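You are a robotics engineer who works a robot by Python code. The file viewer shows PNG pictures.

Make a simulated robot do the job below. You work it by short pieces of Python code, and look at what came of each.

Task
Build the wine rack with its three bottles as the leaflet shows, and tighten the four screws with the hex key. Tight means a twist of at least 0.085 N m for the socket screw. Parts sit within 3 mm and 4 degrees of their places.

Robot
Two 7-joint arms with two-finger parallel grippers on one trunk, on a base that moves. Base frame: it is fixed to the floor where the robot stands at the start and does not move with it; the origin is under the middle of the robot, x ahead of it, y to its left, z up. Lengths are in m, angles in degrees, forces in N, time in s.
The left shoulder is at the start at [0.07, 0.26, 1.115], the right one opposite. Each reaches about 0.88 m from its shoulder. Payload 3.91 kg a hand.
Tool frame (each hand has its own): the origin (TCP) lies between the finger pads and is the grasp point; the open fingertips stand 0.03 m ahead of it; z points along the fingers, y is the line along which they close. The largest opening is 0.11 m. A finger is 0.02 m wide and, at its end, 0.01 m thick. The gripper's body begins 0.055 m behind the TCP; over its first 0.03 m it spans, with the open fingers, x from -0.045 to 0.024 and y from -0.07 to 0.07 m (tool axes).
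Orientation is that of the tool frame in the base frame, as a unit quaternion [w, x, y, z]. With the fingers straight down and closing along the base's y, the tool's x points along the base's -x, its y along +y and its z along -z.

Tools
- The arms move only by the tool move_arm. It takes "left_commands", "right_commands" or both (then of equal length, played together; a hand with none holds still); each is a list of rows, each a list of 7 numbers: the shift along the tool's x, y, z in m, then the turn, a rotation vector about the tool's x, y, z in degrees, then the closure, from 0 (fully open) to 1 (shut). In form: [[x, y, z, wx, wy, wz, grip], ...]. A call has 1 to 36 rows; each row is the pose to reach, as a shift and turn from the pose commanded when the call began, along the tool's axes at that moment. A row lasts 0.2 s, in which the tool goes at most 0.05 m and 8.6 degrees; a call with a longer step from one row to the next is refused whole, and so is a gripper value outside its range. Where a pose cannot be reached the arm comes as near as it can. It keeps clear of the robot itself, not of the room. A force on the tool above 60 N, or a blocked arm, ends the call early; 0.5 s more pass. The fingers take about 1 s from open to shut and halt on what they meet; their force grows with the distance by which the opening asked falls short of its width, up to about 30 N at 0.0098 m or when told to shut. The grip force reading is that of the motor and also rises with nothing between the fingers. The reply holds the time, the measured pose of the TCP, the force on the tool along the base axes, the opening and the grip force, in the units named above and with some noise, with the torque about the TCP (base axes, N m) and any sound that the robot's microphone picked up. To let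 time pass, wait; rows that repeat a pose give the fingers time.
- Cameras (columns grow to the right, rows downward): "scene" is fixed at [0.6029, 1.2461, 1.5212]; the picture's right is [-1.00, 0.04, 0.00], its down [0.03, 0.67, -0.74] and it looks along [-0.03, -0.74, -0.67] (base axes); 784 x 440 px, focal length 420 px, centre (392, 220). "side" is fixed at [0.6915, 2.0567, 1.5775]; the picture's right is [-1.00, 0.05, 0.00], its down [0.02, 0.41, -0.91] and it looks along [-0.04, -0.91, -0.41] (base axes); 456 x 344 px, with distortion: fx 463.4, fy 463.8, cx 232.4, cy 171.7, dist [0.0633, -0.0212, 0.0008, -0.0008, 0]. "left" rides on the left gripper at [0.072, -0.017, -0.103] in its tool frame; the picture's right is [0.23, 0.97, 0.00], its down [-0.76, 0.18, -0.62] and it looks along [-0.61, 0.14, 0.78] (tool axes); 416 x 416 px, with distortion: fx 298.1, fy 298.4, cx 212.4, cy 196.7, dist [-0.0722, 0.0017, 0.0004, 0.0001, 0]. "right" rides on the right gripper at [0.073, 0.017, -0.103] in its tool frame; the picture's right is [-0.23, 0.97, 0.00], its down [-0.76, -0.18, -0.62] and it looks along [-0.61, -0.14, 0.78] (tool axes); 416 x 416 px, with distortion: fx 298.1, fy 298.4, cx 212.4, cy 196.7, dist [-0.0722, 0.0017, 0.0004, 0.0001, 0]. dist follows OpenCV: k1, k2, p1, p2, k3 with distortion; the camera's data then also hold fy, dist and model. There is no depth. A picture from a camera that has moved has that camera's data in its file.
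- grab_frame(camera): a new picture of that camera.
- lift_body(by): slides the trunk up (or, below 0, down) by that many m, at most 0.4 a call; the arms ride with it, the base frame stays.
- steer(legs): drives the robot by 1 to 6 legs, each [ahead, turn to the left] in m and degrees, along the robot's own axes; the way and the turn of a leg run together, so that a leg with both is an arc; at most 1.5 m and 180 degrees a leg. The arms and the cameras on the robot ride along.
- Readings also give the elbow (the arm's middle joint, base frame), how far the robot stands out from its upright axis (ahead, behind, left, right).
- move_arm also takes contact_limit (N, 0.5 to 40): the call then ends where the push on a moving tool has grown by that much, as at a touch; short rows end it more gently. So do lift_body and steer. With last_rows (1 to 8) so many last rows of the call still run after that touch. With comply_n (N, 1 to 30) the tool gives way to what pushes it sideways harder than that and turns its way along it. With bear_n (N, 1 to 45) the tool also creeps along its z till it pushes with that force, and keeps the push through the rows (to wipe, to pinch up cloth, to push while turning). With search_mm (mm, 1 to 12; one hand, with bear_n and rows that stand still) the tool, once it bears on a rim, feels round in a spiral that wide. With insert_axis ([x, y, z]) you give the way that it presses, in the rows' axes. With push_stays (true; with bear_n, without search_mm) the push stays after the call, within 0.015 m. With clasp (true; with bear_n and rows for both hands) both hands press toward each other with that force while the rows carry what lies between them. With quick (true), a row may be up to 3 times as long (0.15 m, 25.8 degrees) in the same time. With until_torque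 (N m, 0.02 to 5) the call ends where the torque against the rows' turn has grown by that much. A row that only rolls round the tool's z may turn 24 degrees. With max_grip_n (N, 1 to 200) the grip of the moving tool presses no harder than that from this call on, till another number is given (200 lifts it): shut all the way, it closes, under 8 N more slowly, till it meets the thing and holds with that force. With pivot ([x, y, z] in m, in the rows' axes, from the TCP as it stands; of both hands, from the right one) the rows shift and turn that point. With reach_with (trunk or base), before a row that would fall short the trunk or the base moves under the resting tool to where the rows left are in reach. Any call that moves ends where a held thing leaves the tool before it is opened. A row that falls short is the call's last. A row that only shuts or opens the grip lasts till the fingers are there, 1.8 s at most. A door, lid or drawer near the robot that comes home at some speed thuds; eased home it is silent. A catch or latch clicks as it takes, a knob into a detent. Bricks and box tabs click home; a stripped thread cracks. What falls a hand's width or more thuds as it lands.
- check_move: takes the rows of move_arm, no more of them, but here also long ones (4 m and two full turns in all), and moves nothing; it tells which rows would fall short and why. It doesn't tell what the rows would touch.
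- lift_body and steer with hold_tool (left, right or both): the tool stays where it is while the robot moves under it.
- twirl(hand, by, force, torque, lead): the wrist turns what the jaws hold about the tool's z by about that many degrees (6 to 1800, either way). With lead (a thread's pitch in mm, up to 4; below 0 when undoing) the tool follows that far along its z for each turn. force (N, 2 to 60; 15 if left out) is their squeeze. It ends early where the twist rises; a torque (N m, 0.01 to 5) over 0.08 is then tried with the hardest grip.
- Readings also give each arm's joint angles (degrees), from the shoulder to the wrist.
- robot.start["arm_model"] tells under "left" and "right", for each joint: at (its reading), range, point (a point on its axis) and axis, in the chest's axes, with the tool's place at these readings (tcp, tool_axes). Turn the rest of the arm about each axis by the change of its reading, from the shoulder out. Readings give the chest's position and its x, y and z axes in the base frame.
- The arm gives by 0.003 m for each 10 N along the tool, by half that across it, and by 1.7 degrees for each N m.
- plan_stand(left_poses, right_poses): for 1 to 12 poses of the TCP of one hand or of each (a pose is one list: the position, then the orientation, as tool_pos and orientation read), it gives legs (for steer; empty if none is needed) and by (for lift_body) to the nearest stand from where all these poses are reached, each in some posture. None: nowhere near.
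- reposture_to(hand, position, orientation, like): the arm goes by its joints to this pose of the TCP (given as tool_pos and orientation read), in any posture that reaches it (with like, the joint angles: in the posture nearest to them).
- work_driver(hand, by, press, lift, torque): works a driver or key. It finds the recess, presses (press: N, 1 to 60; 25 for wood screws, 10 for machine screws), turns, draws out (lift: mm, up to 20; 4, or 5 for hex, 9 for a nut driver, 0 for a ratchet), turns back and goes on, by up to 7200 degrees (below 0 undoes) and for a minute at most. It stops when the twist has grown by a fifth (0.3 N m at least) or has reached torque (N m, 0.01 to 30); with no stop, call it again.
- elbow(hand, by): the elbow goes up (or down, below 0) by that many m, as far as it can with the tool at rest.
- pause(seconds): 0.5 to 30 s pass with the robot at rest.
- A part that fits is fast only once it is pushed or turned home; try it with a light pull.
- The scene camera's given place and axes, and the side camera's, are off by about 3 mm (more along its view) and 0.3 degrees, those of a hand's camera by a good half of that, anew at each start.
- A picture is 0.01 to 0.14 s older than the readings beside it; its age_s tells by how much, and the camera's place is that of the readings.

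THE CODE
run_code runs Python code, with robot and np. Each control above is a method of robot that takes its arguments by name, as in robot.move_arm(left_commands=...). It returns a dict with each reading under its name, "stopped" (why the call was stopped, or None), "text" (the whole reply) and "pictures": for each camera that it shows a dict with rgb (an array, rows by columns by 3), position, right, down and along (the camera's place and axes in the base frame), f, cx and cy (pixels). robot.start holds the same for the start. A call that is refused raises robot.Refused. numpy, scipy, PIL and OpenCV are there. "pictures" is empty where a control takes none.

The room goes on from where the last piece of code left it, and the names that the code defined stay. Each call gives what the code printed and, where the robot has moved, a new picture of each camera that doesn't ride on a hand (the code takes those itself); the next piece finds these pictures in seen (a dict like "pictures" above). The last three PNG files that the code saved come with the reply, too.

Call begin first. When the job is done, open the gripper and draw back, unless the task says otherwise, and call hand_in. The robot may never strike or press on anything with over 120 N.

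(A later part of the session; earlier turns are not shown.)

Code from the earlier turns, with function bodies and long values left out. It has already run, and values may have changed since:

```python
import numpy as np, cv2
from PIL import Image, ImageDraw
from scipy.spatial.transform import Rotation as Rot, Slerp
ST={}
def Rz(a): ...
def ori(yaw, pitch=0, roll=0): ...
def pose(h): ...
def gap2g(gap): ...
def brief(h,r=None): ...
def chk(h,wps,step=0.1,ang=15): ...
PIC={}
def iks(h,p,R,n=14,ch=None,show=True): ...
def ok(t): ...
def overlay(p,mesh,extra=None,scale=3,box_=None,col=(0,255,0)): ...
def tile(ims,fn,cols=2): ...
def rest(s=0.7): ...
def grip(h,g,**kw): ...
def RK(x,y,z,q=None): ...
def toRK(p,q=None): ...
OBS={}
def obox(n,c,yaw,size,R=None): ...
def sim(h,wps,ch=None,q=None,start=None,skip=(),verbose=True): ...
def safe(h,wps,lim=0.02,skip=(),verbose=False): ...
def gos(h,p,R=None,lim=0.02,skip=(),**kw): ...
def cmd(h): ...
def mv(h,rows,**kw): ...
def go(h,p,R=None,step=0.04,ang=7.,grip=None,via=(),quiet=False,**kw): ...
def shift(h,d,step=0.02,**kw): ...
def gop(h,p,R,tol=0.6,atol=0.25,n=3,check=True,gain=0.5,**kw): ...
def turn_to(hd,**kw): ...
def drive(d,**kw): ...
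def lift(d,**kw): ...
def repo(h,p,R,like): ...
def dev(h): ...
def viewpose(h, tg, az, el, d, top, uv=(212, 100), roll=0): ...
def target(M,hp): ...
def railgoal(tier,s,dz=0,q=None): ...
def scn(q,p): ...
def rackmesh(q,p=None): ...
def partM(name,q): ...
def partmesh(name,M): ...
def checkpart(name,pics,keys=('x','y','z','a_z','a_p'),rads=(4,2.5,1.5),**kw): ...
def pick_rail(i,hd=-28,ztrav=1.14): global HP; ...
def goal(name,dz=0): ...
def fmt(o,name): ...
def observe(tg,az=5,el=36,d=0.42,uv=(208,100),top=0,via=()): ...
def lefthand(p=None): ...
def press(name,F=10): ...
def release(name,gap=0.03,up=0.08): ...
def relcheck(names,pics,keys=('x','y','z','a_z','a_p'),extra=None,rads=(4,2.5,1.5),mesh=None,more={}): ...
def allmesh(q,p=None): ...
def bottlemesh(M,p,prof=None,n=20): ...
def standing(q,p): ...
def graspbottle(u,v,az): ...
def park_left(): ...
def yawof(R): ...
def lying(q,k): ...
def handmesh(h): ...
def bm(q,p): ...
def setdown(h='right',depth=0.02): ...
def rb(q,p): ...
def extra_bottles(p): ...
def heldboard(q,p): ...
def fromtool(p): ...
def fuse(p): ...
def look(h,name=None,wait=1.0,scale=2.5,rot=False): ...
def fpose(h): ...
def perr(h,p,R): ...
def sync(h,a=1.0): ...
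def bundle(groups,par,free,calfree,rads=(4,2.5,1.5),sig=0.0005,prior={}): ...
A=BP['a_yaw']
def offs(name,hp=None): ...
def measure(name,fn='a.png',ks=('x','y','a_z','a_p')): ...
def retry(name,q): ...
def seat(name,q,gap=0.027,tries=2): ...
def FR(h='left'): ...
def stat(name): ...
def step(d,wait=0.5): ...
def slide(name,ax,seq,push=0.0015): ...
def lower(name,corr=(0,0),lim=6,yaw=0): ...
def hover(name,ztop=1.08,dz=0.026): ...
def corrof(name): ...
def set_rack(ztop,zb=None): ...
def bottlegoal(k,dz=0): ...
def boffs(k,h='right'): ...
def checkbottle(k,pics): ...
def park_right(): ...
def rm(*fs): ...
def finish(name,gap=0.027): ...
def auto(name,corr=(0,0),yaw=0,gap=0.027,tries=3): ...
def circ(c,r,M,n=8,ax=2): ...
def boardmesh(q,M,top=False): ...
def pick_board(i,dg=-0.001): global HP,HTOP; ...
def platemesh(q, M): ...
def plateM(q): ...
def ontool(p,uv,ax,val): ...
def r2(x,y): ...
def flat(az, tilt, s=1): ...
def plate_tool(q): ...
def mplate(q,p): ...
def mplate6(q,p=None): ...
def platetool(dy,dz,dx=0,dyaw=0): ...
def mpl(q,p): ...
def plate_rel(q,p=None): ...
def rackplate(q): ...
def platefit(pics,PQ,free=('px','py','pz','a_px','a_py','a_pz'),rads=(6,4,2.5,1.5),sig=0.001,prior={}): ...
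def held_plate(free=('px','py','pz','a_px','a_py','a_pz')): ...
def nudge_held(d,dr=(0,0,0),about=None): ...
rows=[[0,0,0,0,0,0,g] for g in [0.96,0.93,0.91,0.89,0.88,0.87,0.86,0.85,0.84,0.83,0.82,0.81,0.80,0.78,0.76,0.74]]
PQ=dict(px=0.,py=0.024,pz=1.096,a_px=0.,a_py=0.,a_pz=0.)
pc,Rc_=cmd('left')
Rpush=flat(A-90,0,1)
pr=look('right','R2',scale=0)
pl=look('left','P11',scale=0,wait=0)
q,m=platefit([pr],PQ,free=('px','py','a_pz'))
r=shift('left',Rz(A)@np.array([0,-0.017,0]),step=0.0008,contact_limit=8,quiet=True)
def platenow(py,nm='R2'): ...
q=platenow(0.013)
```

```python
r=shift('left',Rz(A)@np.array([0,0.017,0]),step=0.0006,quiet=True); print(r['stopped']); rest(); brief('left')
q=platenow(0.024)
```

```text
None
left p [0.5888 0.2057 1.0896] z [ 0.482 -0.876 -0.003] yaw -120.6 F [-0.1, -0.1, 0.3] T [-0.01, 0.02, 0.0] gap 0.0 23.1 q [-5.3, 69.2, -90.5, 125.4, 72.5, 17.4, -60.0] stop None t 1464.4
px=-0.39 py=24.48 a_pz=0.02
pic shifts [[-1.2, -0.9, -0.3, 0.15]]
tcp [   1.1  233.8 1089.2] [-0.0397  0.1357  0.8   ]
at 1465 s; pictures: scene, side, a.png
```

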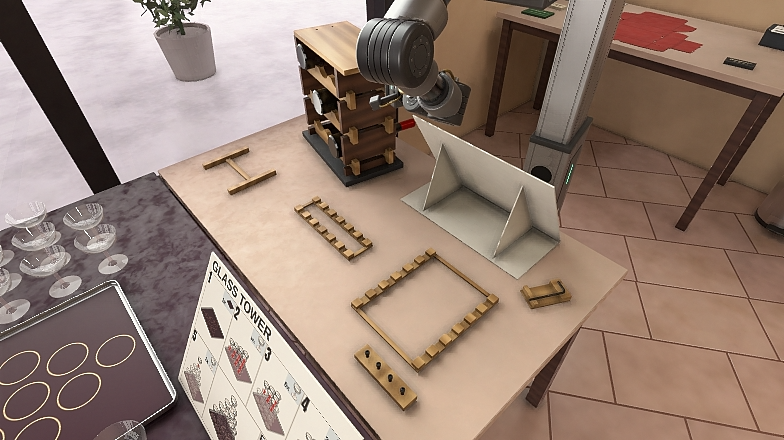

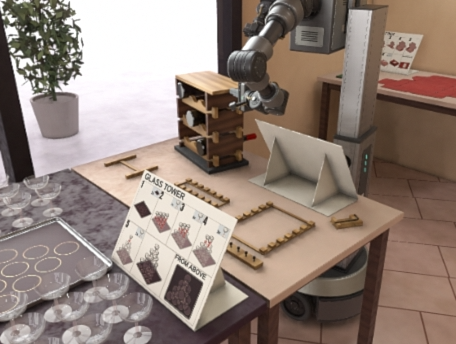

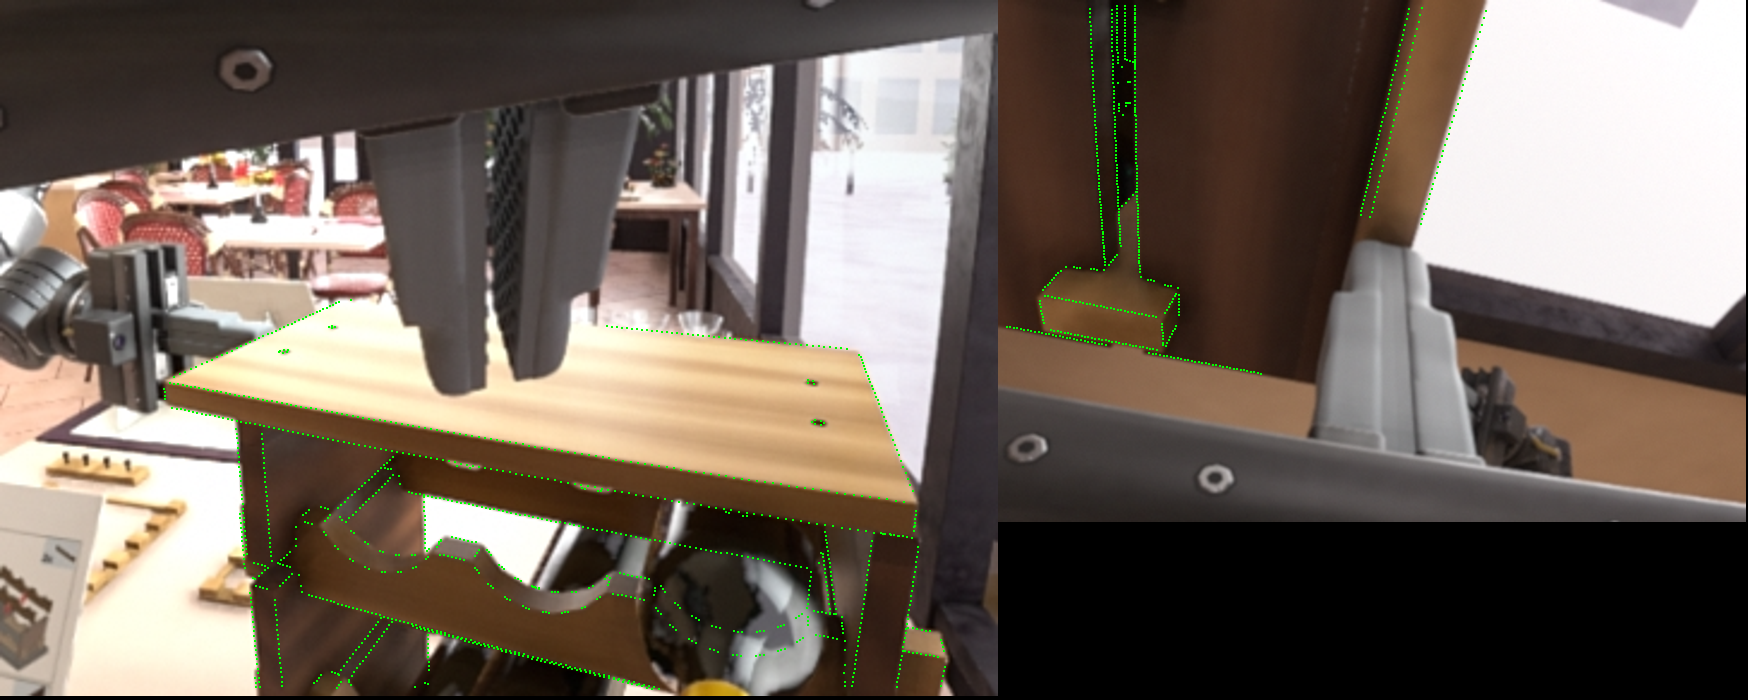

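```python
shift('left',Rz(A)@np.array([0,0.04,0.01]),step=0.01,quiet=True)
print(toRK(bottlegoal(2)[:3,3]))
for az in (0,10,20,30):
    for s in (1,-1):
        print('az',az,'s',s)
        iks('right',RK(-0.07,0.012,1.089),flat(A+az,0,s),n=10)
```

```text
[ 0.1    -0.088   1.0374]
az 0 s 1
[ 28.   8. -70.  91.   1.  -5. 119.] elbow [-0.02 -0.33  1.1 ] margin 31
[ 13.  -2. -41.  90. -25.  -7. 101.] elbow [ 0.02 -0.24  1.06] margin 21
az 0 s -1
[ 41.  10. -92.  90.  20.  -6. -49.] elbow [-0.02 -0.39  1.14] margin 33
[ 23.   6. -61.  91.  -7.  -5. -67.] elbow [-0.01 -0.3   1.08] margin 29
[ 13.  -3. -41.  90. -25.  -8. -79.] elbow [ 0.02 -0.24  1.06] margin 20
az 10 s 1
[ 32.   9. -68.  87. -10.   4. 122.] elbow [-0.02 -0.35  1.11] margin 32
[ 14.  -8. -27.  83. -48.  -7.  97.] elbow [ 0.05 -0.24  1.07] margin 15
[ 45.  11. -92.  87.  12.   4. 137.] elbow [-0.02 -0.41  1.16] margin 34
az 10 s -1
[ 45.  11. -92.  87.  12.   4. -44.] elbow [-0.02 -0.41  1.16] margin 34
[ 27.   6. -58.  87. -19.   3. -64.] elbow [-0.01 -0.32  1.1 ] margin 29
az 20 s 1
[ 36.   8. -67.  81. -21.  14. 123.] elbow [-0.01 -0.37  1.13] margin 31
[ 22.  -6. -28.  75. -57.  -0.  99.] elbow [ 0.05 -0.29  1.09] margin 17
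az 20 s -1
[ 49.  10. -92.  82.   5.  15. -40.] elbow [-0.01 -0.43  1.18] margin 33
[ 32.   6. -58.  80. -30.  12. -63.] elbow [-0.   -0.35  1.11] margin 29
az 30 s 1
[ 41.   6. -67.  73. -30.  25. 122.] elbow [ 0.01 -0.4   1.15] margin 29
[ 31.  -5. -34.  65. -63.  10.  99.] elbow [ 0.06 -0.34  1.12] margin 18
az 30 s -1
[ 53.   8. -94.  75.   0.  28. -38.] elbow [ 0.   -0.44  1.2 ] margin 31
[ 39.   4. -60.  72. -37.  23. -63.] elbow [ 0.01 -0.38  1.14] margin 27
at 1467 s; pictures: scene, side
```

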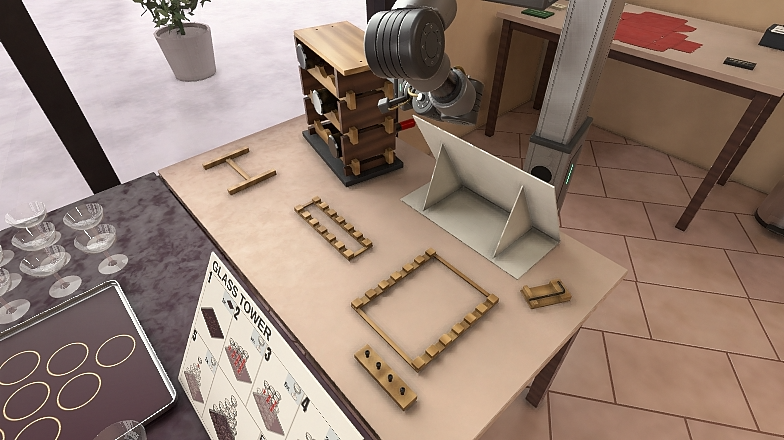

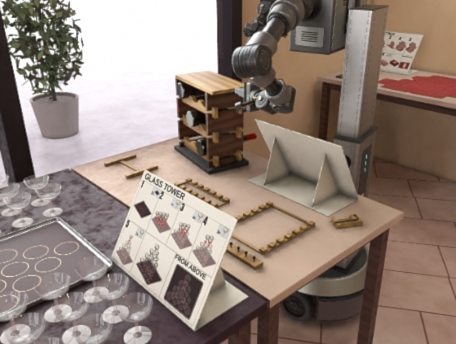

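```python
obox('plate',RK(0,0.0245,1.089),A,(0.18,0.35,0.014))
brief('left')
for az in (-110,-130,-150):
  for el in (15,30):
      for top in (0,1):
        po,Ro=viewpose('left',RK(0.05,0.05,1.08),A+az,el,0.30,top,uv=(208,110))
        try: w=safe('left',[(po,Ro)],0.03)
        except RuntimeError: continue
        t=chk('left',[(po,Ro)],0.05,10)
        print(az,el,top,toRK(po).round(3),ok(t),w)
Rf=flat(A,0,1)
sim('right',[(RK(-0.24,0.0,1.15),flat(A+5,20,1)),(RK(-0.16,0.0245,1.089),Rf),(RK(-0.07,0.0245,1.089),Rf),(RK(-0.07,0.0,1.089),Rf)],skip=('plate',))
```

```text
left p [0.569  0.2401 1.0989] z [ 0.482 -0.876 -0.003] yaw -120.6 F [0.3, 0.5, 0.5] T [0.05, 0.02, 0.01] gap 0.0 23.6 q [-16.1, 72.0, -85.4, 126.6, 74.6, 23.4, -60.2] stop None t 1466.7
-110 15 0 [0.108 0.202 1.154] True (0.05, 'leaflet', 'body')
-110 15 1 [0.109 0.218 1.098] True (0.038, 'leaflet', 'body')
-110 30 0 [0.099 0.179 1.193] False (0.052, 'leaflet', 'body')
-110 30 1 [0.105 0.208 1.143] True (0.042, 'leaflet', 'body')
-130 15 0 [0.156 0.173 1.154] True (0.054, 'leaflet', 'body')
-130 15 1 [0.163 0.188 1.098] True (0.039, 'leaflet', 'body')
-130 30 0 [0.141 0.155 1.193] True (0.055, 'leaflet', 'body')
-130 30 1 [0.156 0.18  1.143] True (0.043, 'leaflet', 'body')
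-150 15 0 [0.192 0.13  1.154] True (0.056, 'leaflet', 'body')
-150 15 1 [0.203 0.141 1.098] True (0.04, 'leaflet', 'body')
-150 30 0 [0.171 0.117 1.193] True (0.058, 'leaflet', 'body')
-150 30 1 [0.194 0.136 1.143] True (0.043, 'leaflet', 'body')
  -> [ 0.303 -0.402  1.15 ] [ 52.  37. -88. 128.  -8. -28. 148.] elb [-0.18 -0.43  1.23] marg 16 err 0.0 (0.13, 'laid2', 'body')
  -> [ 0.386 -0.393  1.089] [ 31.  22. -84. 106.  15.  -7. 122.] elb [-0.11 -0.35  1.12] marg 20 err 0.0 (0.057, 'laid2', 'body')
  -> [ 0.474 -0.41   1.089] [ 33.   9. -80.  92.  11.  -6. 123.] elb [-0.02 -0.35  1.11] marg 32 err 0.0 (0.038, 'laid2', 'body')
  -> [ 0.47  -0.434  1.089] [ 34.  10. -79.  90.   8.  -4. 125.] elb [-0.02 -0.36  1.12] marg 33 err 0.0 (0.017, 'laid2', 'body')
at 1467 s; pictures: scene, side
```

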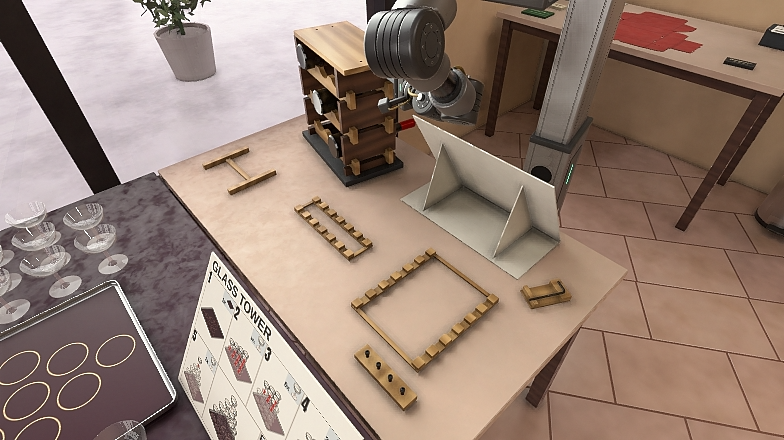

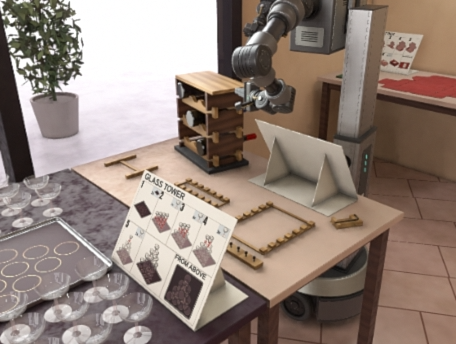

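```python
po,Ro=viewpose('left',RK(0.05,0.06,1.085),A-140,28,0.33,0,uv=(208,110))
gos('left',po,Ro,via=[(RK(0.06,0.29,1.17),flat(A-100,20,1))],quiet=True,grip=0.0); rest(); brief('left')
gos('right',RK(-0.15,0.0245,1.089),Rf,via=[(RK(-0.22,0.0,1.16),flat(A+8,20,1))],quiet=True,grip=gap2g(0.04),step=0.02); rest(); brief('right')
pl=look('left','V0',scale=0); pr=look('right','R3',scale=0,wait=0)
q,m=platefit([pl,PIC['R2']],dict(PQ,py=0.0245),free=('px','py','a_pz','pz'),rads=(5,3,2,1.5))
tile([overlay(pl,m(q,pl),scale=2.4).rotate(180),overlay(pr,rackplate(q),scale=1.8)],'a.png'); Image.open('a.png').crop((0,0,998+750,700)).save('a.png')
print(toRK(pr['tool'][0]))
```

```text
left p [0.778  0.2306 1.2037] z [-0.221 -0.595 -0.773] yaw -121.0 F [0.0, -1.1, 0.2] T [0.03, -0.02, 0.02] gap 0.1102 0.1 q [-32.8, 131.4, -27.5, 108.3, 18.8, 38.0, 53.9] stop None t 1470.8
right p [ 0.5554 -0.0518  1.0912] z [0.875 0.485 0.005] yaw 115.8 F [-0.1, 0.3, -0.4] T [0.0, -0.03, 0.02] gap 0.0403 0.2 q [38.4, 21.0, -95.6, 104.5, 24.5, -7.8, 126.8] stop None t 1476.8
px=0.32 py=24.29 a_pz=0.01 pz=1095.73
pic shifts [[-1.2, -0.2, 0.2, 0.07], [-1.3, -0.8, -0.3, 0.21]]
[-0.1519  0.0236  1.0913]
at 1478 s; pictures: scene, side, a.png
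```

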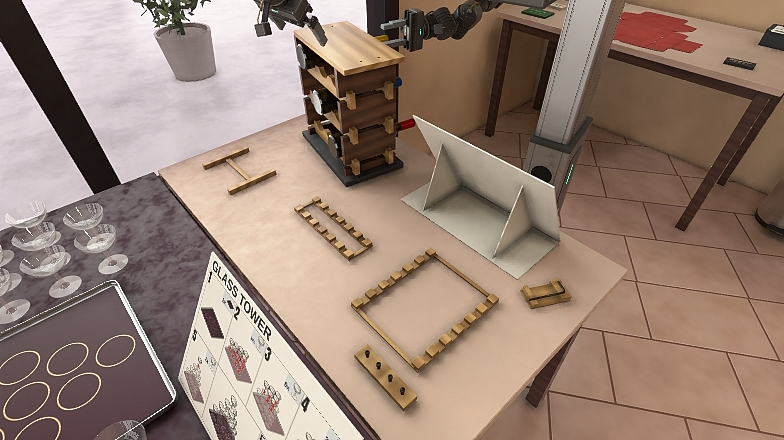

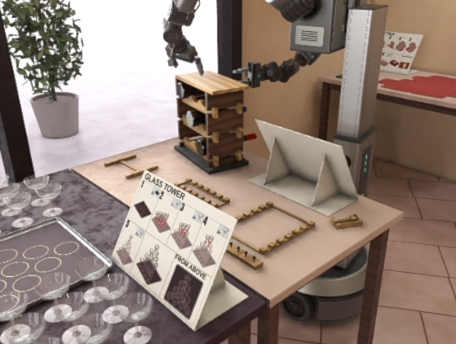

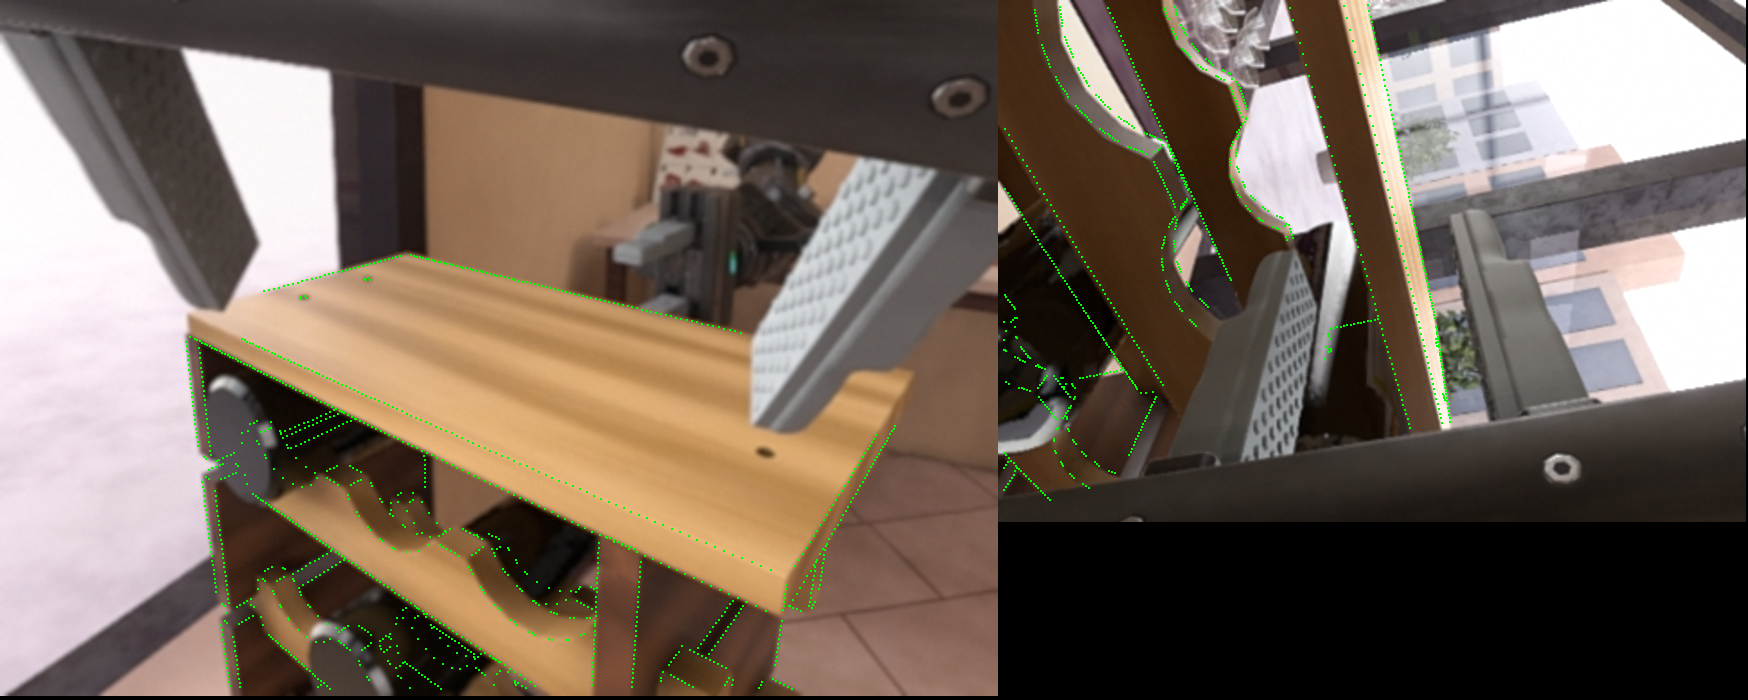

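```python
def nudge(h,d,dr=(0,0,0),about=None,step=0.001,wait=0.8,**kw):
    pc,Rc_=cmd(h); dR=Rz(A)@Rot.from_rotvec(dr,degrees=True).as_matrix()@Rz(A).T
    about=pc if about is None else about
    r=go(h,about+dR@(pc-about)+Rz(A)@np.array(d),dR@Rc_,step=step,ang=0.15*step/0.001,quiet=True,**kw); 
    if wait: rest(wait)
    return r
def rstate(h):
    tp,R=fpose(h); return (toRK(tp)*1000).round(1)
sync('right')
r=go('right',RK(-0.07,0.0243,1.0888),Rf,step=0.004,quiet=True,contact_limit=3); print(r['stopped']); rest(); brief('right')
e,er=perr('right',RK(-0.07,0.0243,1.0888),Rf); print(Rz(A).T@e,Rz(A).T@er)
pl=look('left','V1',scale=0); pr=look('right','R3',scale=0,wait=0)
q,m=platefit([pl],dict(PQ,py=0.0245),free=('px','py','a_pz'),rads=(5,3,2,1.5))
tile([overlay(pl,m(q,pl),scale=2.4).rotate(180),overlay(pr,rackplate(q),scale=1.8)],'a.png'); Image.open('a.png').crop((0,0,998+750,700)).save('a.png')
```

```text
None
right p [ 0.6266 -0.0101  1.0878] z [ 0.88   0.474 -0.004] yaw -120.8 F [0.7, -0.7, -1.1] T [0.0, -0.02, 0.02] gap 0.0403 0.0 q [40.5, 9.0, -94.0, 91.4, 22.4, -8.5, 130.6] stop None t 1483.5
[-0.7624 -1.5993  0.9427] [-0.3445 -0.2296  0.3323]
px=0.74 py=24.29 a_pz=0.05
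pic shifts [[-1.3, -0.2, 0.0, 0.07]]
at 1485 s; pictures: scene, side, a.png
```

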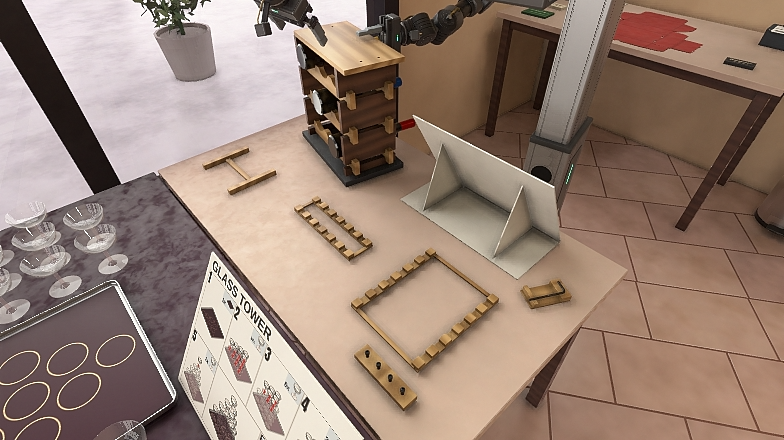

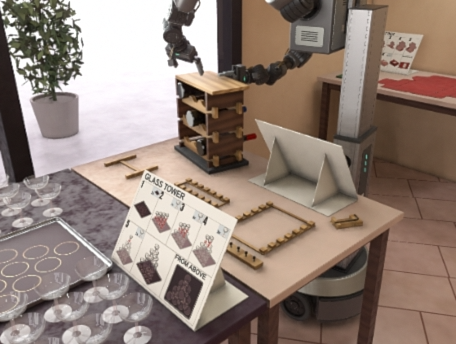

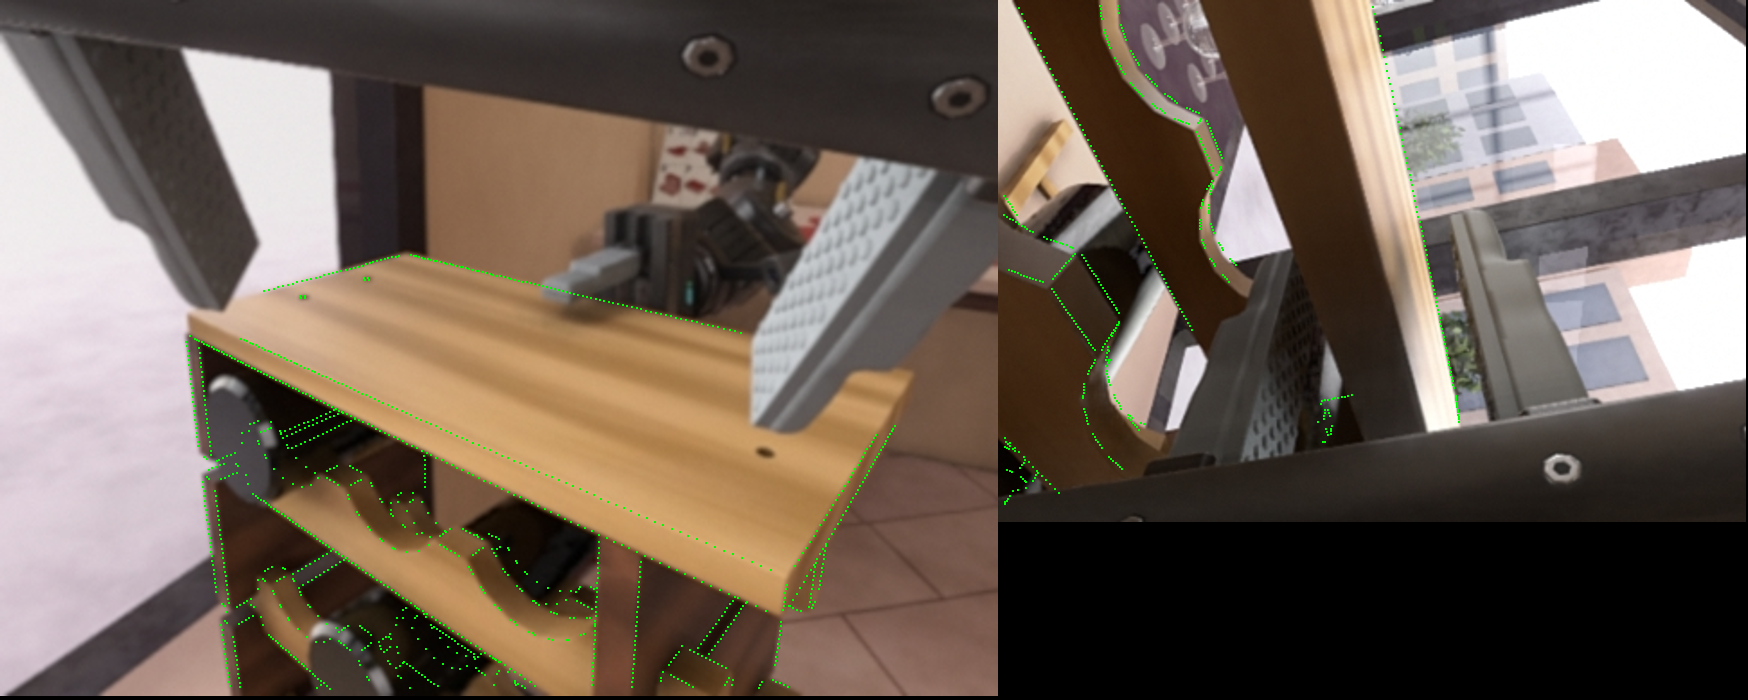

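```python
nudge('right',[0,-0.001,0.001],(-0.25,-0.2,0))
e,er=perr('right',RK(-0.07,0.0243,1.0888),Rf); print(Rz(A).T@e,Rz(A).T@er)
rows=[[0,0,0,0,0,0,g] for g in [0.7,0.75,0.8,0.83,0.85,0.86,0.87,0.88,0.89,0.91,0.93,0.96,1,1,1]]
r=mv('right',rows,max_grip_n=200); print(r['stopped']); rest(); brief('right')
def obs(PQ0,free=('px','py','pz','a_px','a_py','a_pz'),nm='V2',show=True,**kw):
    pl=look('left',nm,scale=0,wait=0.5)
    q,m=platefit([pl],PQ0,free=free,rads=(5,3,2,1.5),**kw)
    if show: overlay(pl,m(q,pl),scale=3).rotate(180).save('a.png')
    print('tcp',rstate('right'),(Rz(A).T@ST['right_contact_force']).round(1),(Rz(A).T@ST['right_ft_torque']).round(2))
    return q
q=obs(dict(PQ,py=0.0243),('px','py','a_pz'),show=False)
nudge('right',[0,0,0.005]); brief('right'); rest(1.0)
q=obs(dict(PQ,py=0.0243,pz=1.1005))
```

```text
[-0.6086 -0.9517 -0.4904] [ 0.3531 -0.0031  0.3756]
None
right p [ 0.6269 -0.012   1.0896] z [ 0.881  0.474 -0.   ] yaw 14.1 F [0.7, -0.6, 0.7] T [0.04, 0.0, -0.01] gap 0.014 29.9 q [40.5, 9.2, -93.8, 91.6, 22.4, -8.3, 130.2] stop None t 1491.3
px=0.83 py=24.42 a_pz=0.05
pic shifts [[-1.3, -1.0, 0.8, 0.1]]
tcp [ -70.    24.7 1089.2] [ 0.6 -0.8  0.8] [ 0.01 -0.03 -0.03]
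right p [ 0.6267 -0.0114  1.0953] z [ 0.881  0.473 -0.014] yaw -67.8 F [0.0, -1.1, -5.8] T [-0.18, 0.37, 0.02] gap 0.014 29.7 q [41.0, 9.5, -93.6, 93.0, 21.6, -10.1, 130.3] stop None t 1494.0
px=0.04 py=24.91 pz=1100.33 a_px=-0.21 a_py=1.20 a_pz=0.23
pic shifts [[-1.9, -1.5, -0.2, 0.19]]
tcp [ -69.9   25.4 1094.6] [ 0.1 -0.3 -6.4] [-0.01  0.45 -0.01]
at 1496 s; pictures: scene, side, a.png
```

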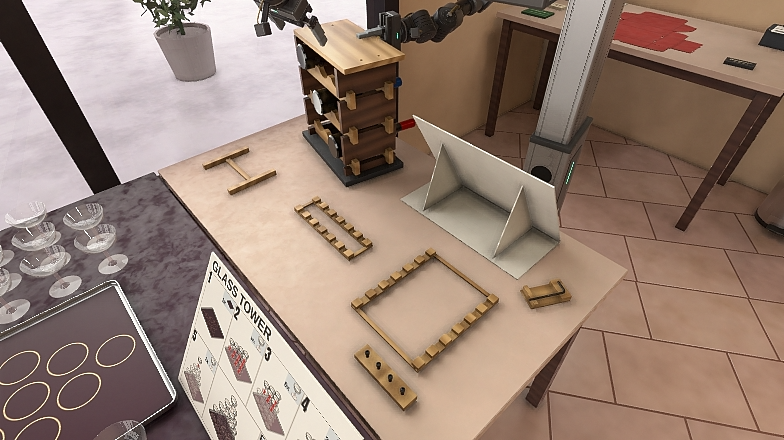

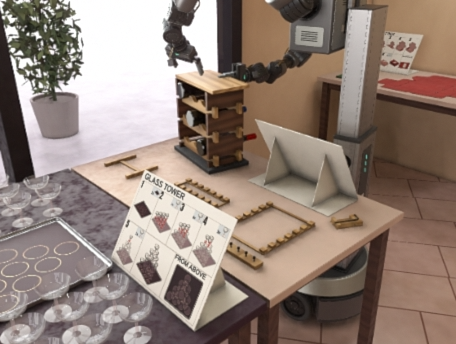

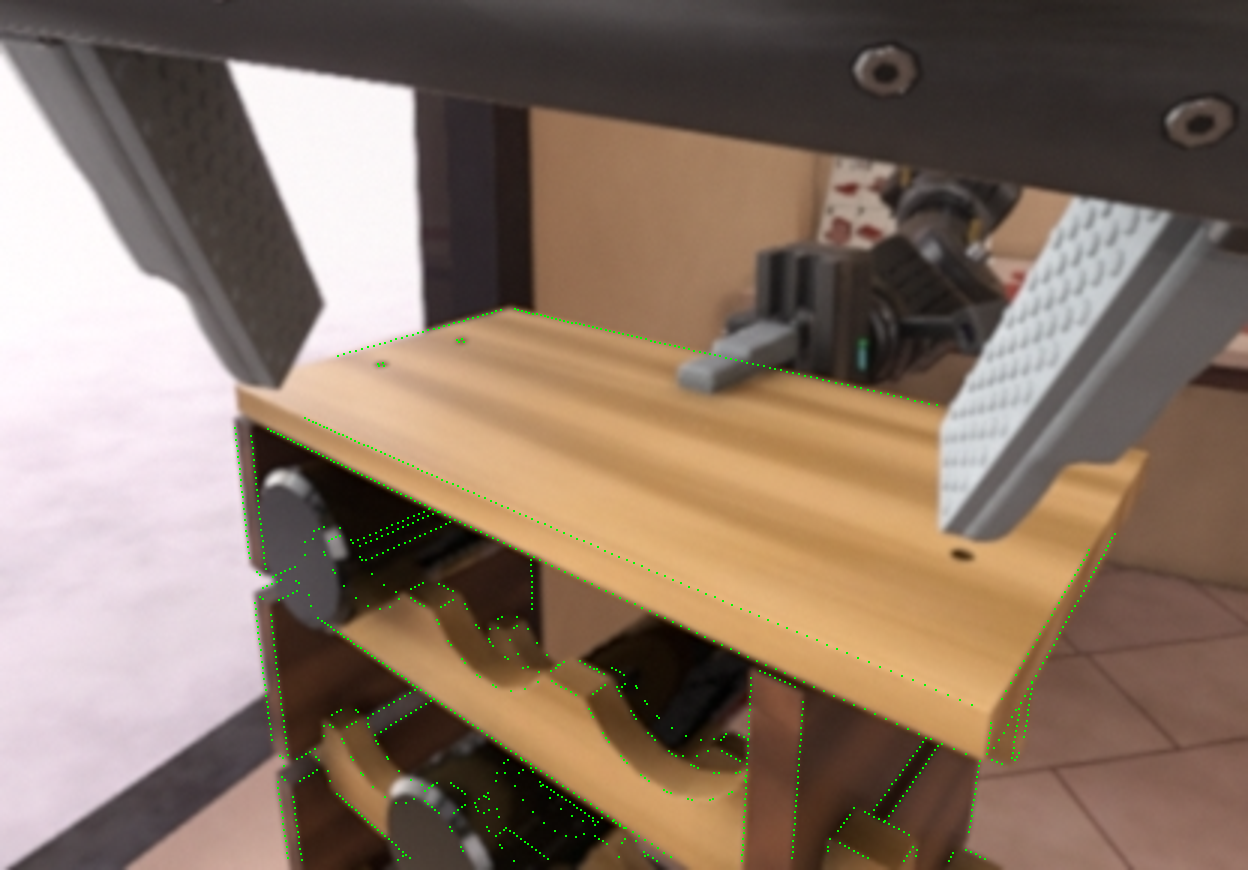

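```python
nudge('right',[0,0,0.0],(0,-0.8,0),step=0.002)
r=nudge('right',[0,-0.0245,0],step=0.002,contact_limit=3); print(r['stopped']); brief('right')
q=obs(dict(PQ,py=0.0,pz=1.1015))
```

```text
None
right p [ 0.6379 -0.0334  1.0942] z [0.879 0.476 0.012] yaw 91.2 F [-0.8, 0.4, -5.4] T [-0.21, 0.37, -0.03] gap 0.014 29.9 q [42.5, 10.3, -93.3, 90.0, 21.6, -6.0, 132.8] stop None t 1500.8
px=-1.87 py=-1.32 pz=1101.35 a_px=-0.55 a_py=0.08 a_pz=0.37
pic shifts [[-1.9, -1.5, -0.0, 0.18]]
tcp [ -70.3    0.4 1094.2] [ 0.5 -0.6 -6.7] [ 0.02  0.4  -0.03]
at 1501 s; pictures: scene, side, a.png
```

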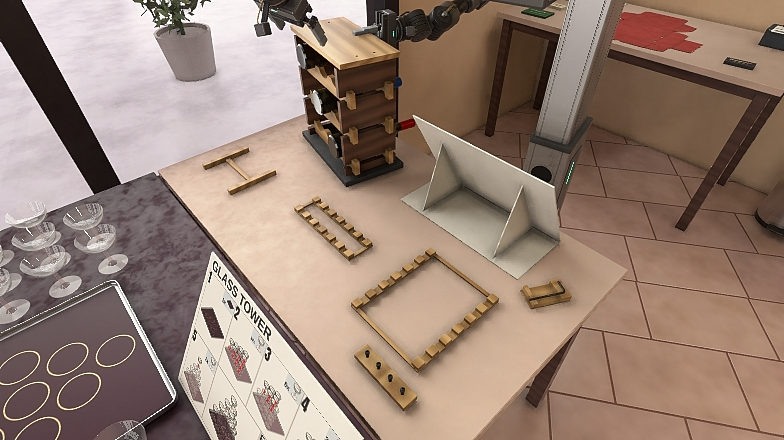

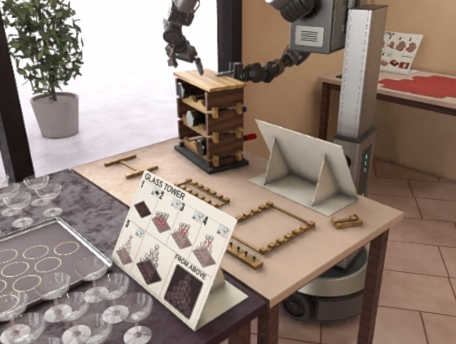

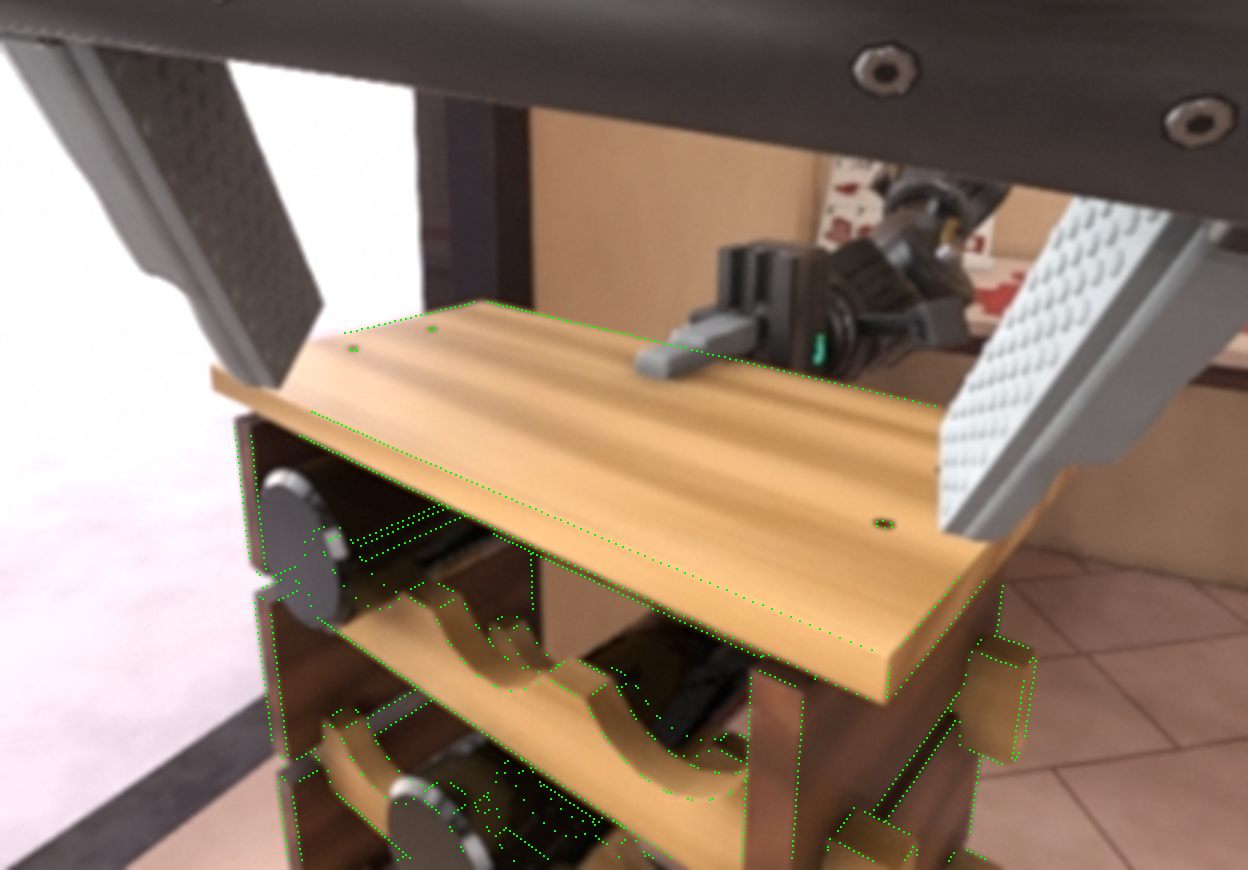

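```python
nudge('right',[0,0,-0.002],(0.2,0.3,0))
for i in range(8):
    nudge('right',[0,0,-0.0008],wait=0.6); F=Rz(A).T@ST['right_contact_force']; Tq=Rz(A).T@ST['right_ft_torque']; print(F.round(1),Tq.round(2),toRK(pose('right')[0]).round(4))
    if F[2]>-2: break
PQ['pz']=1.0958
q=obs(dict(PQ,py=0.0),('px','py','a_pz'))
```

```text
[-0.4 -0.3 -6.4] [0.02 0.38 0.02] [-0.0696  0.0006  1.0921]
[ 1.1  0.1 -6.4] [ 0.01  0.42 -0.02] [-0.0706  0.0003  1.0909]
[-0.1  0.7 -5.7] [0.01 0.42 0.02] [-0.0686 -0.001   1.0902]
[ 0.6  0.5 -4.7] [ 0.06  0.38 -0.01] [-0.0711 -0.0011  1.0894]
[-1.   0.5 -6.1] [ 0.02  0.4  -0.03] [-0.071  -0.001   1.0894]
[-1.2  0.2  1.4] [0.04 0.58 0.07] [-0.0708 -0.0011  1.0892]
px=-0.43 py=-1.19 a_pz=0.17
pic shifts [[-1.7, -0.4, 0.9, 0.08]]
tcp [ -70.7   -0.8 1088.9] [-0.6 -0.3  3. ] [0.09 0.56 0.01]
at 1510 s; pictures: scene, side, a.png
```

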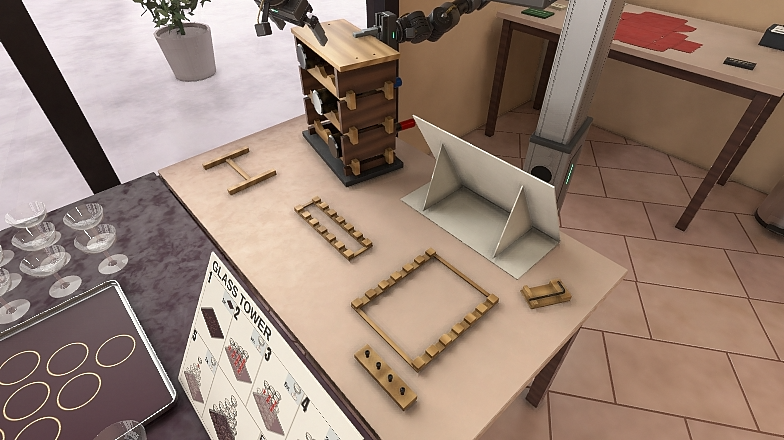

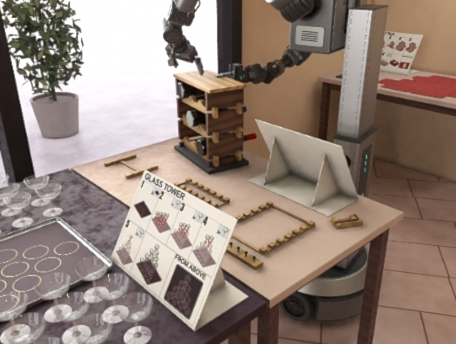

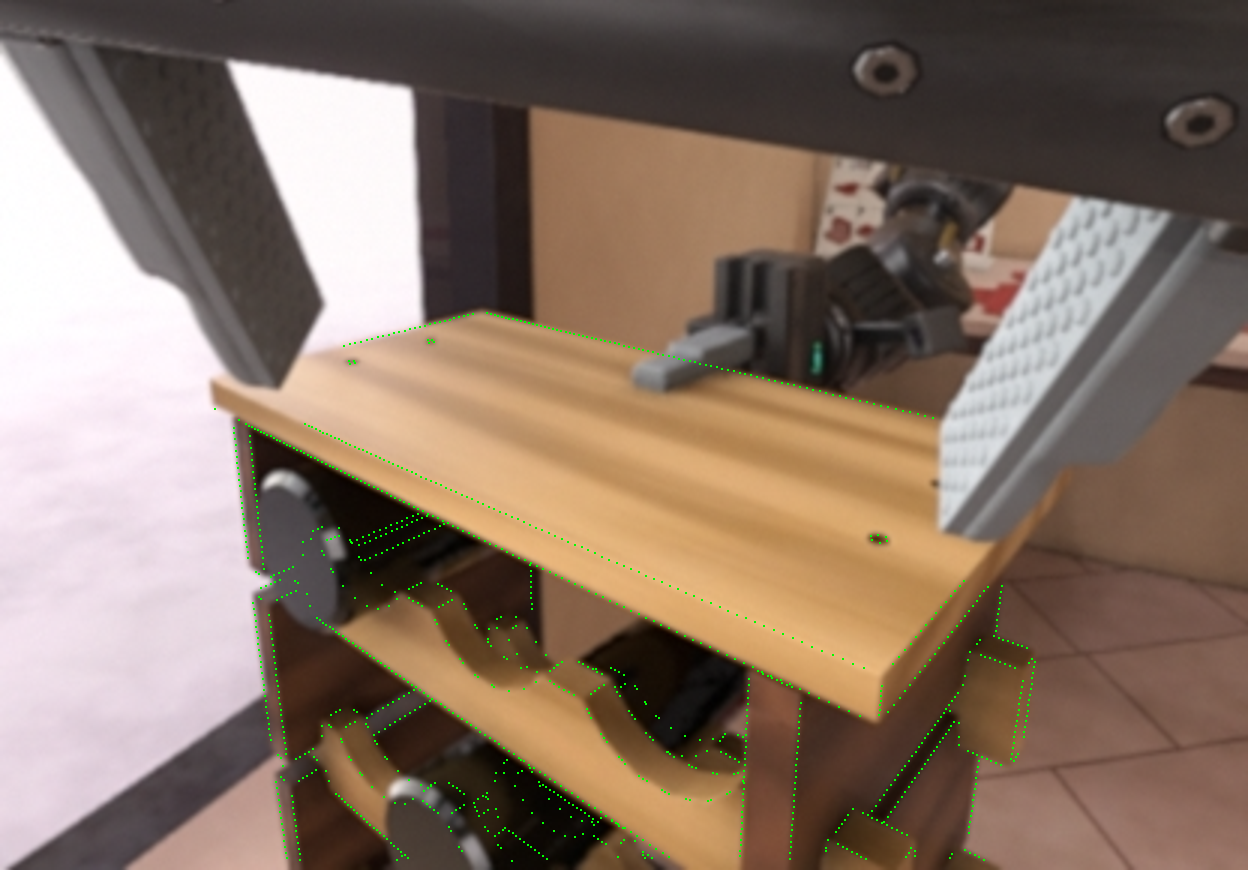

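```python
nudge('right',[0,0,0.0003],(0,0.5,0)); brief('right')
rows=[[0,0,0,0,0,0,g] for g in [0.96,0.93,0.91,0.89,0.88,0.87,0.86,0.85,0.84,0.83,0.82,0.81,0.80,0.78]]
r=mv('right',rows); print(r['stopped']); rest(); brief('right')
q=obs(dict(PQ,py=0.0),('px','py','a_pz'),nm='V3')
VP=(cmd('left')[0].copy(),cmd('left')[1].copy())
OBS.pop('plate'); obox('plate',RK(0,0.0,1.089),A,(0.18,0.35,0.014))
HOLE={(a,b):RK(a*0.026,b*0.145,1.096) for a in(-1,1) for b in(-1,1)}
for az in (-90,-135,-180,-225,-270):
  for k in [(1,1),(1,-1)]:
    for uv in [(212,60)]:
        po,Ro=viewpose('left',HOLE[k],A+az,90,0.185,0,uv=uv)
        try: w=safe('left',[(po,Ro)],0.012)
        except RuntimeError: continue
        t=chk('left',[(po,Ro)],0.05,10)
        print(az,k,toRK(po).round(3),Ro[:,2].round(2),ok(t),w)
```

```text
right p [ 0.6388 -0.0337  1.0879] z [0.879 0.476 0.001] yaw 149.2 F [-0.3, -1.0, -0.3] T [-0.11, 0.37, 0.02] gap 0.014 30.3 q [42.1, 10.2, -93.1, 89.4, 21.1, -5.7, 132.9] stop None t 1511.2
None
right p [ 0.6389 -0.0337  1.0876] z [0.88  0.475 0.006] yaw 104.2 F [0.0, 0.1, 0.4] T [0.04, 0.04, 0.03] gap 0.0248 0.1 q [42.0, 10.1, -93.0, 89.1, 21.1, -5.4, 132.8] stop None t 1515.9
px=0.36 py=-0.51 a_pz=0.11
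pic shifts [[-1.1, -0.1, 1.3, 0.01]]
tcp [ -70.4   -0.3 1087.5] [-0.9  0.3 -0.4] [ 0.03 -0.01  0.  ]
-90 (1, 1) [0.027 0.098 1.163] [-0.11  0.22 -0.97] True (0.106, 'plate', 'body')
-90 (1, -1) [ 0.027 -0.192  1.163] [-0.11  0.22 -0.97] False (0.132, 'plate', 'body')
-135 (1, 1) [-0.007  0.112  1.163] [ 0.07  0.23 -0.97] False (0.117, 'plate', 'body')
-135 (1, -1) [-0.007 -0.178  1.163] [ 0.07  0.23 -0.97] False (0.131, 'plate', 'body')
-180 (1, 1) [-0.021  0.144  1.163] [ 0.22  0.11 -0.97] False (0.118, 'plate', 'body')
-180 (1, -1) [-0.021 -0.146  1.163] [ 0.22  0.11 -0.97] False (0.127, 'plate', 'body')
-225 (1, 1) [-0.007  0.178  1.163] [ 0.23 -0.07 -0.97] False (0.106, 'plate', 'body')
-225 (1, -1) [-0.007 -0.112  1.163] [ 0.23 -0.07 -0.97] False (0.118, 'plate', 'body')
-270 (1, 1) [0.025 0.192 1.163] [ 0.11 -0.22 -0.97] False (0.11, 'plate', 'body')
-270 (1, -1) [ 0.025 -0.098  1.163] [ 0.11 -0.22 -0.97] False (0.114, 'plate', 'body')
at 1516 s; pictures: scene, side, a.png
```

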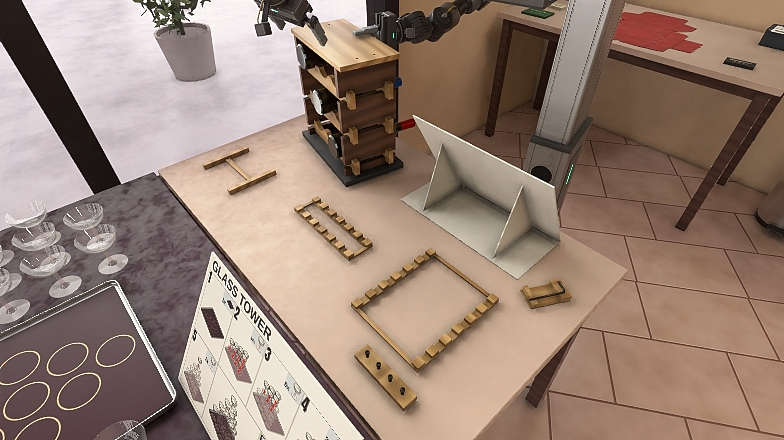

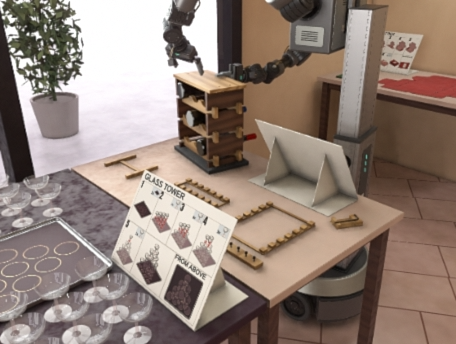

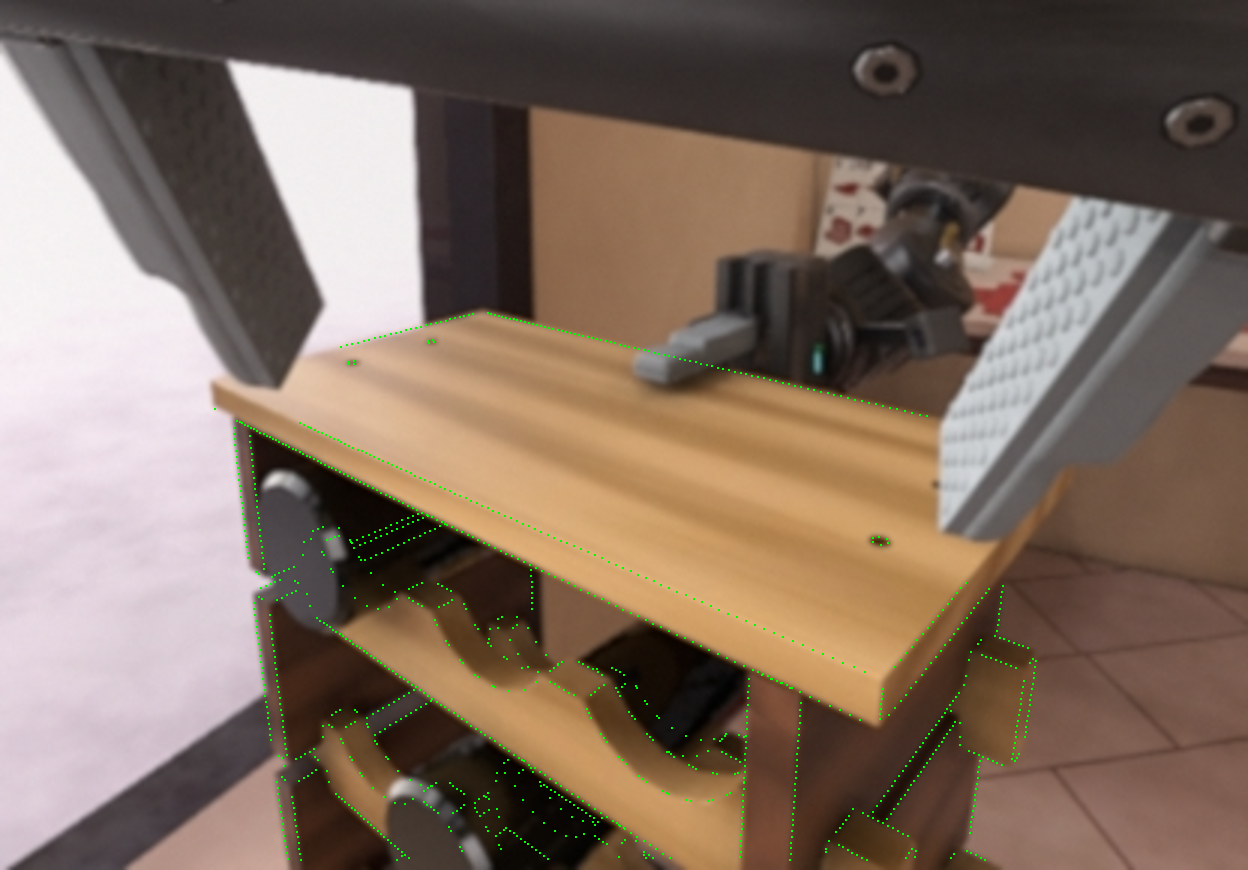

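```python
nudge('right',[0,0,0.001]); r=nudge('right',[-0.075,0,0],step=0.006,contact_limit=3); print(r['stopped'])
q=obs(dict(PQ,py=0.0),('px','py','a_pz'),nm='V4',show=False)
gos('right',RK(-0.24,-0.06,1.17),flat(A+12,25,1),quiet=True); brief('right')
for yaw in (A-90,A-180,A-270):
    for k in [(1,1),(1,-1)]:
        print(yaw-A,k); iks('left',HOLE[k]+[0,0,0.07],ori(yaw,0),n=10)
```

```text
None
px=0.43 py=-0.55 a_pz=0.14
pic shifts [[-1.2, -0.1, 1.2, 0.0]]
tcp [-144.5    1.6 1088.9] [0.3 0.3 0.2] [-0.01  0.03  0.02]
right p [ 0.518  -0.1697  1.1727] z [ 0.689  0.587 -0.425] yaw -50.0 F [1.3, -0.2, -1.0] T [-0.01, -0.04, -0.01] gap 0.0248 0.0 q [71.6, 39.0, -96.6, 120.7, -14.1, -11.7, 161.6] stop None t 1523.9
-90.0 (1, 1)
[-54. 140.  33. 137. -49.  -1. 149.] elbow [ 0.75 -0.23  1.59] margin 7
[ 110.   50. -118.  137.  -72.   -0.  150.] elbow [ 0.79 -0.21  1.51] margin 7
-90.0 (1, -1)
[ 101.   13. -117.   64.  -73.   20.  117.] elbow [ 0.61 -0.37  1.48] margin 11
-180.0 (1, 1)
[-54. 140.  34. 137. -50.  -1.  59.] elbow [ 0.75 -0.22  1.58] margin 7
[ 112.   50. -121.  137.  -70.   -0.   60.] elbow [ 0.79 -0.21  1.51] margin 7
-180.0 (1, -1)
[ 101.   13. -118.   65.  -71.   21.   28.] elbow [ 0.61 -0.37  1.49] margin 13
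-270.0 (1, 1)
[-54. 140.  34. 137. -50.  -1. -31.] elbow [ 0.75 -0.22  1.58] margin 7
-270.0 (1, -1)
at 1524 s; pictures: scene, side
```

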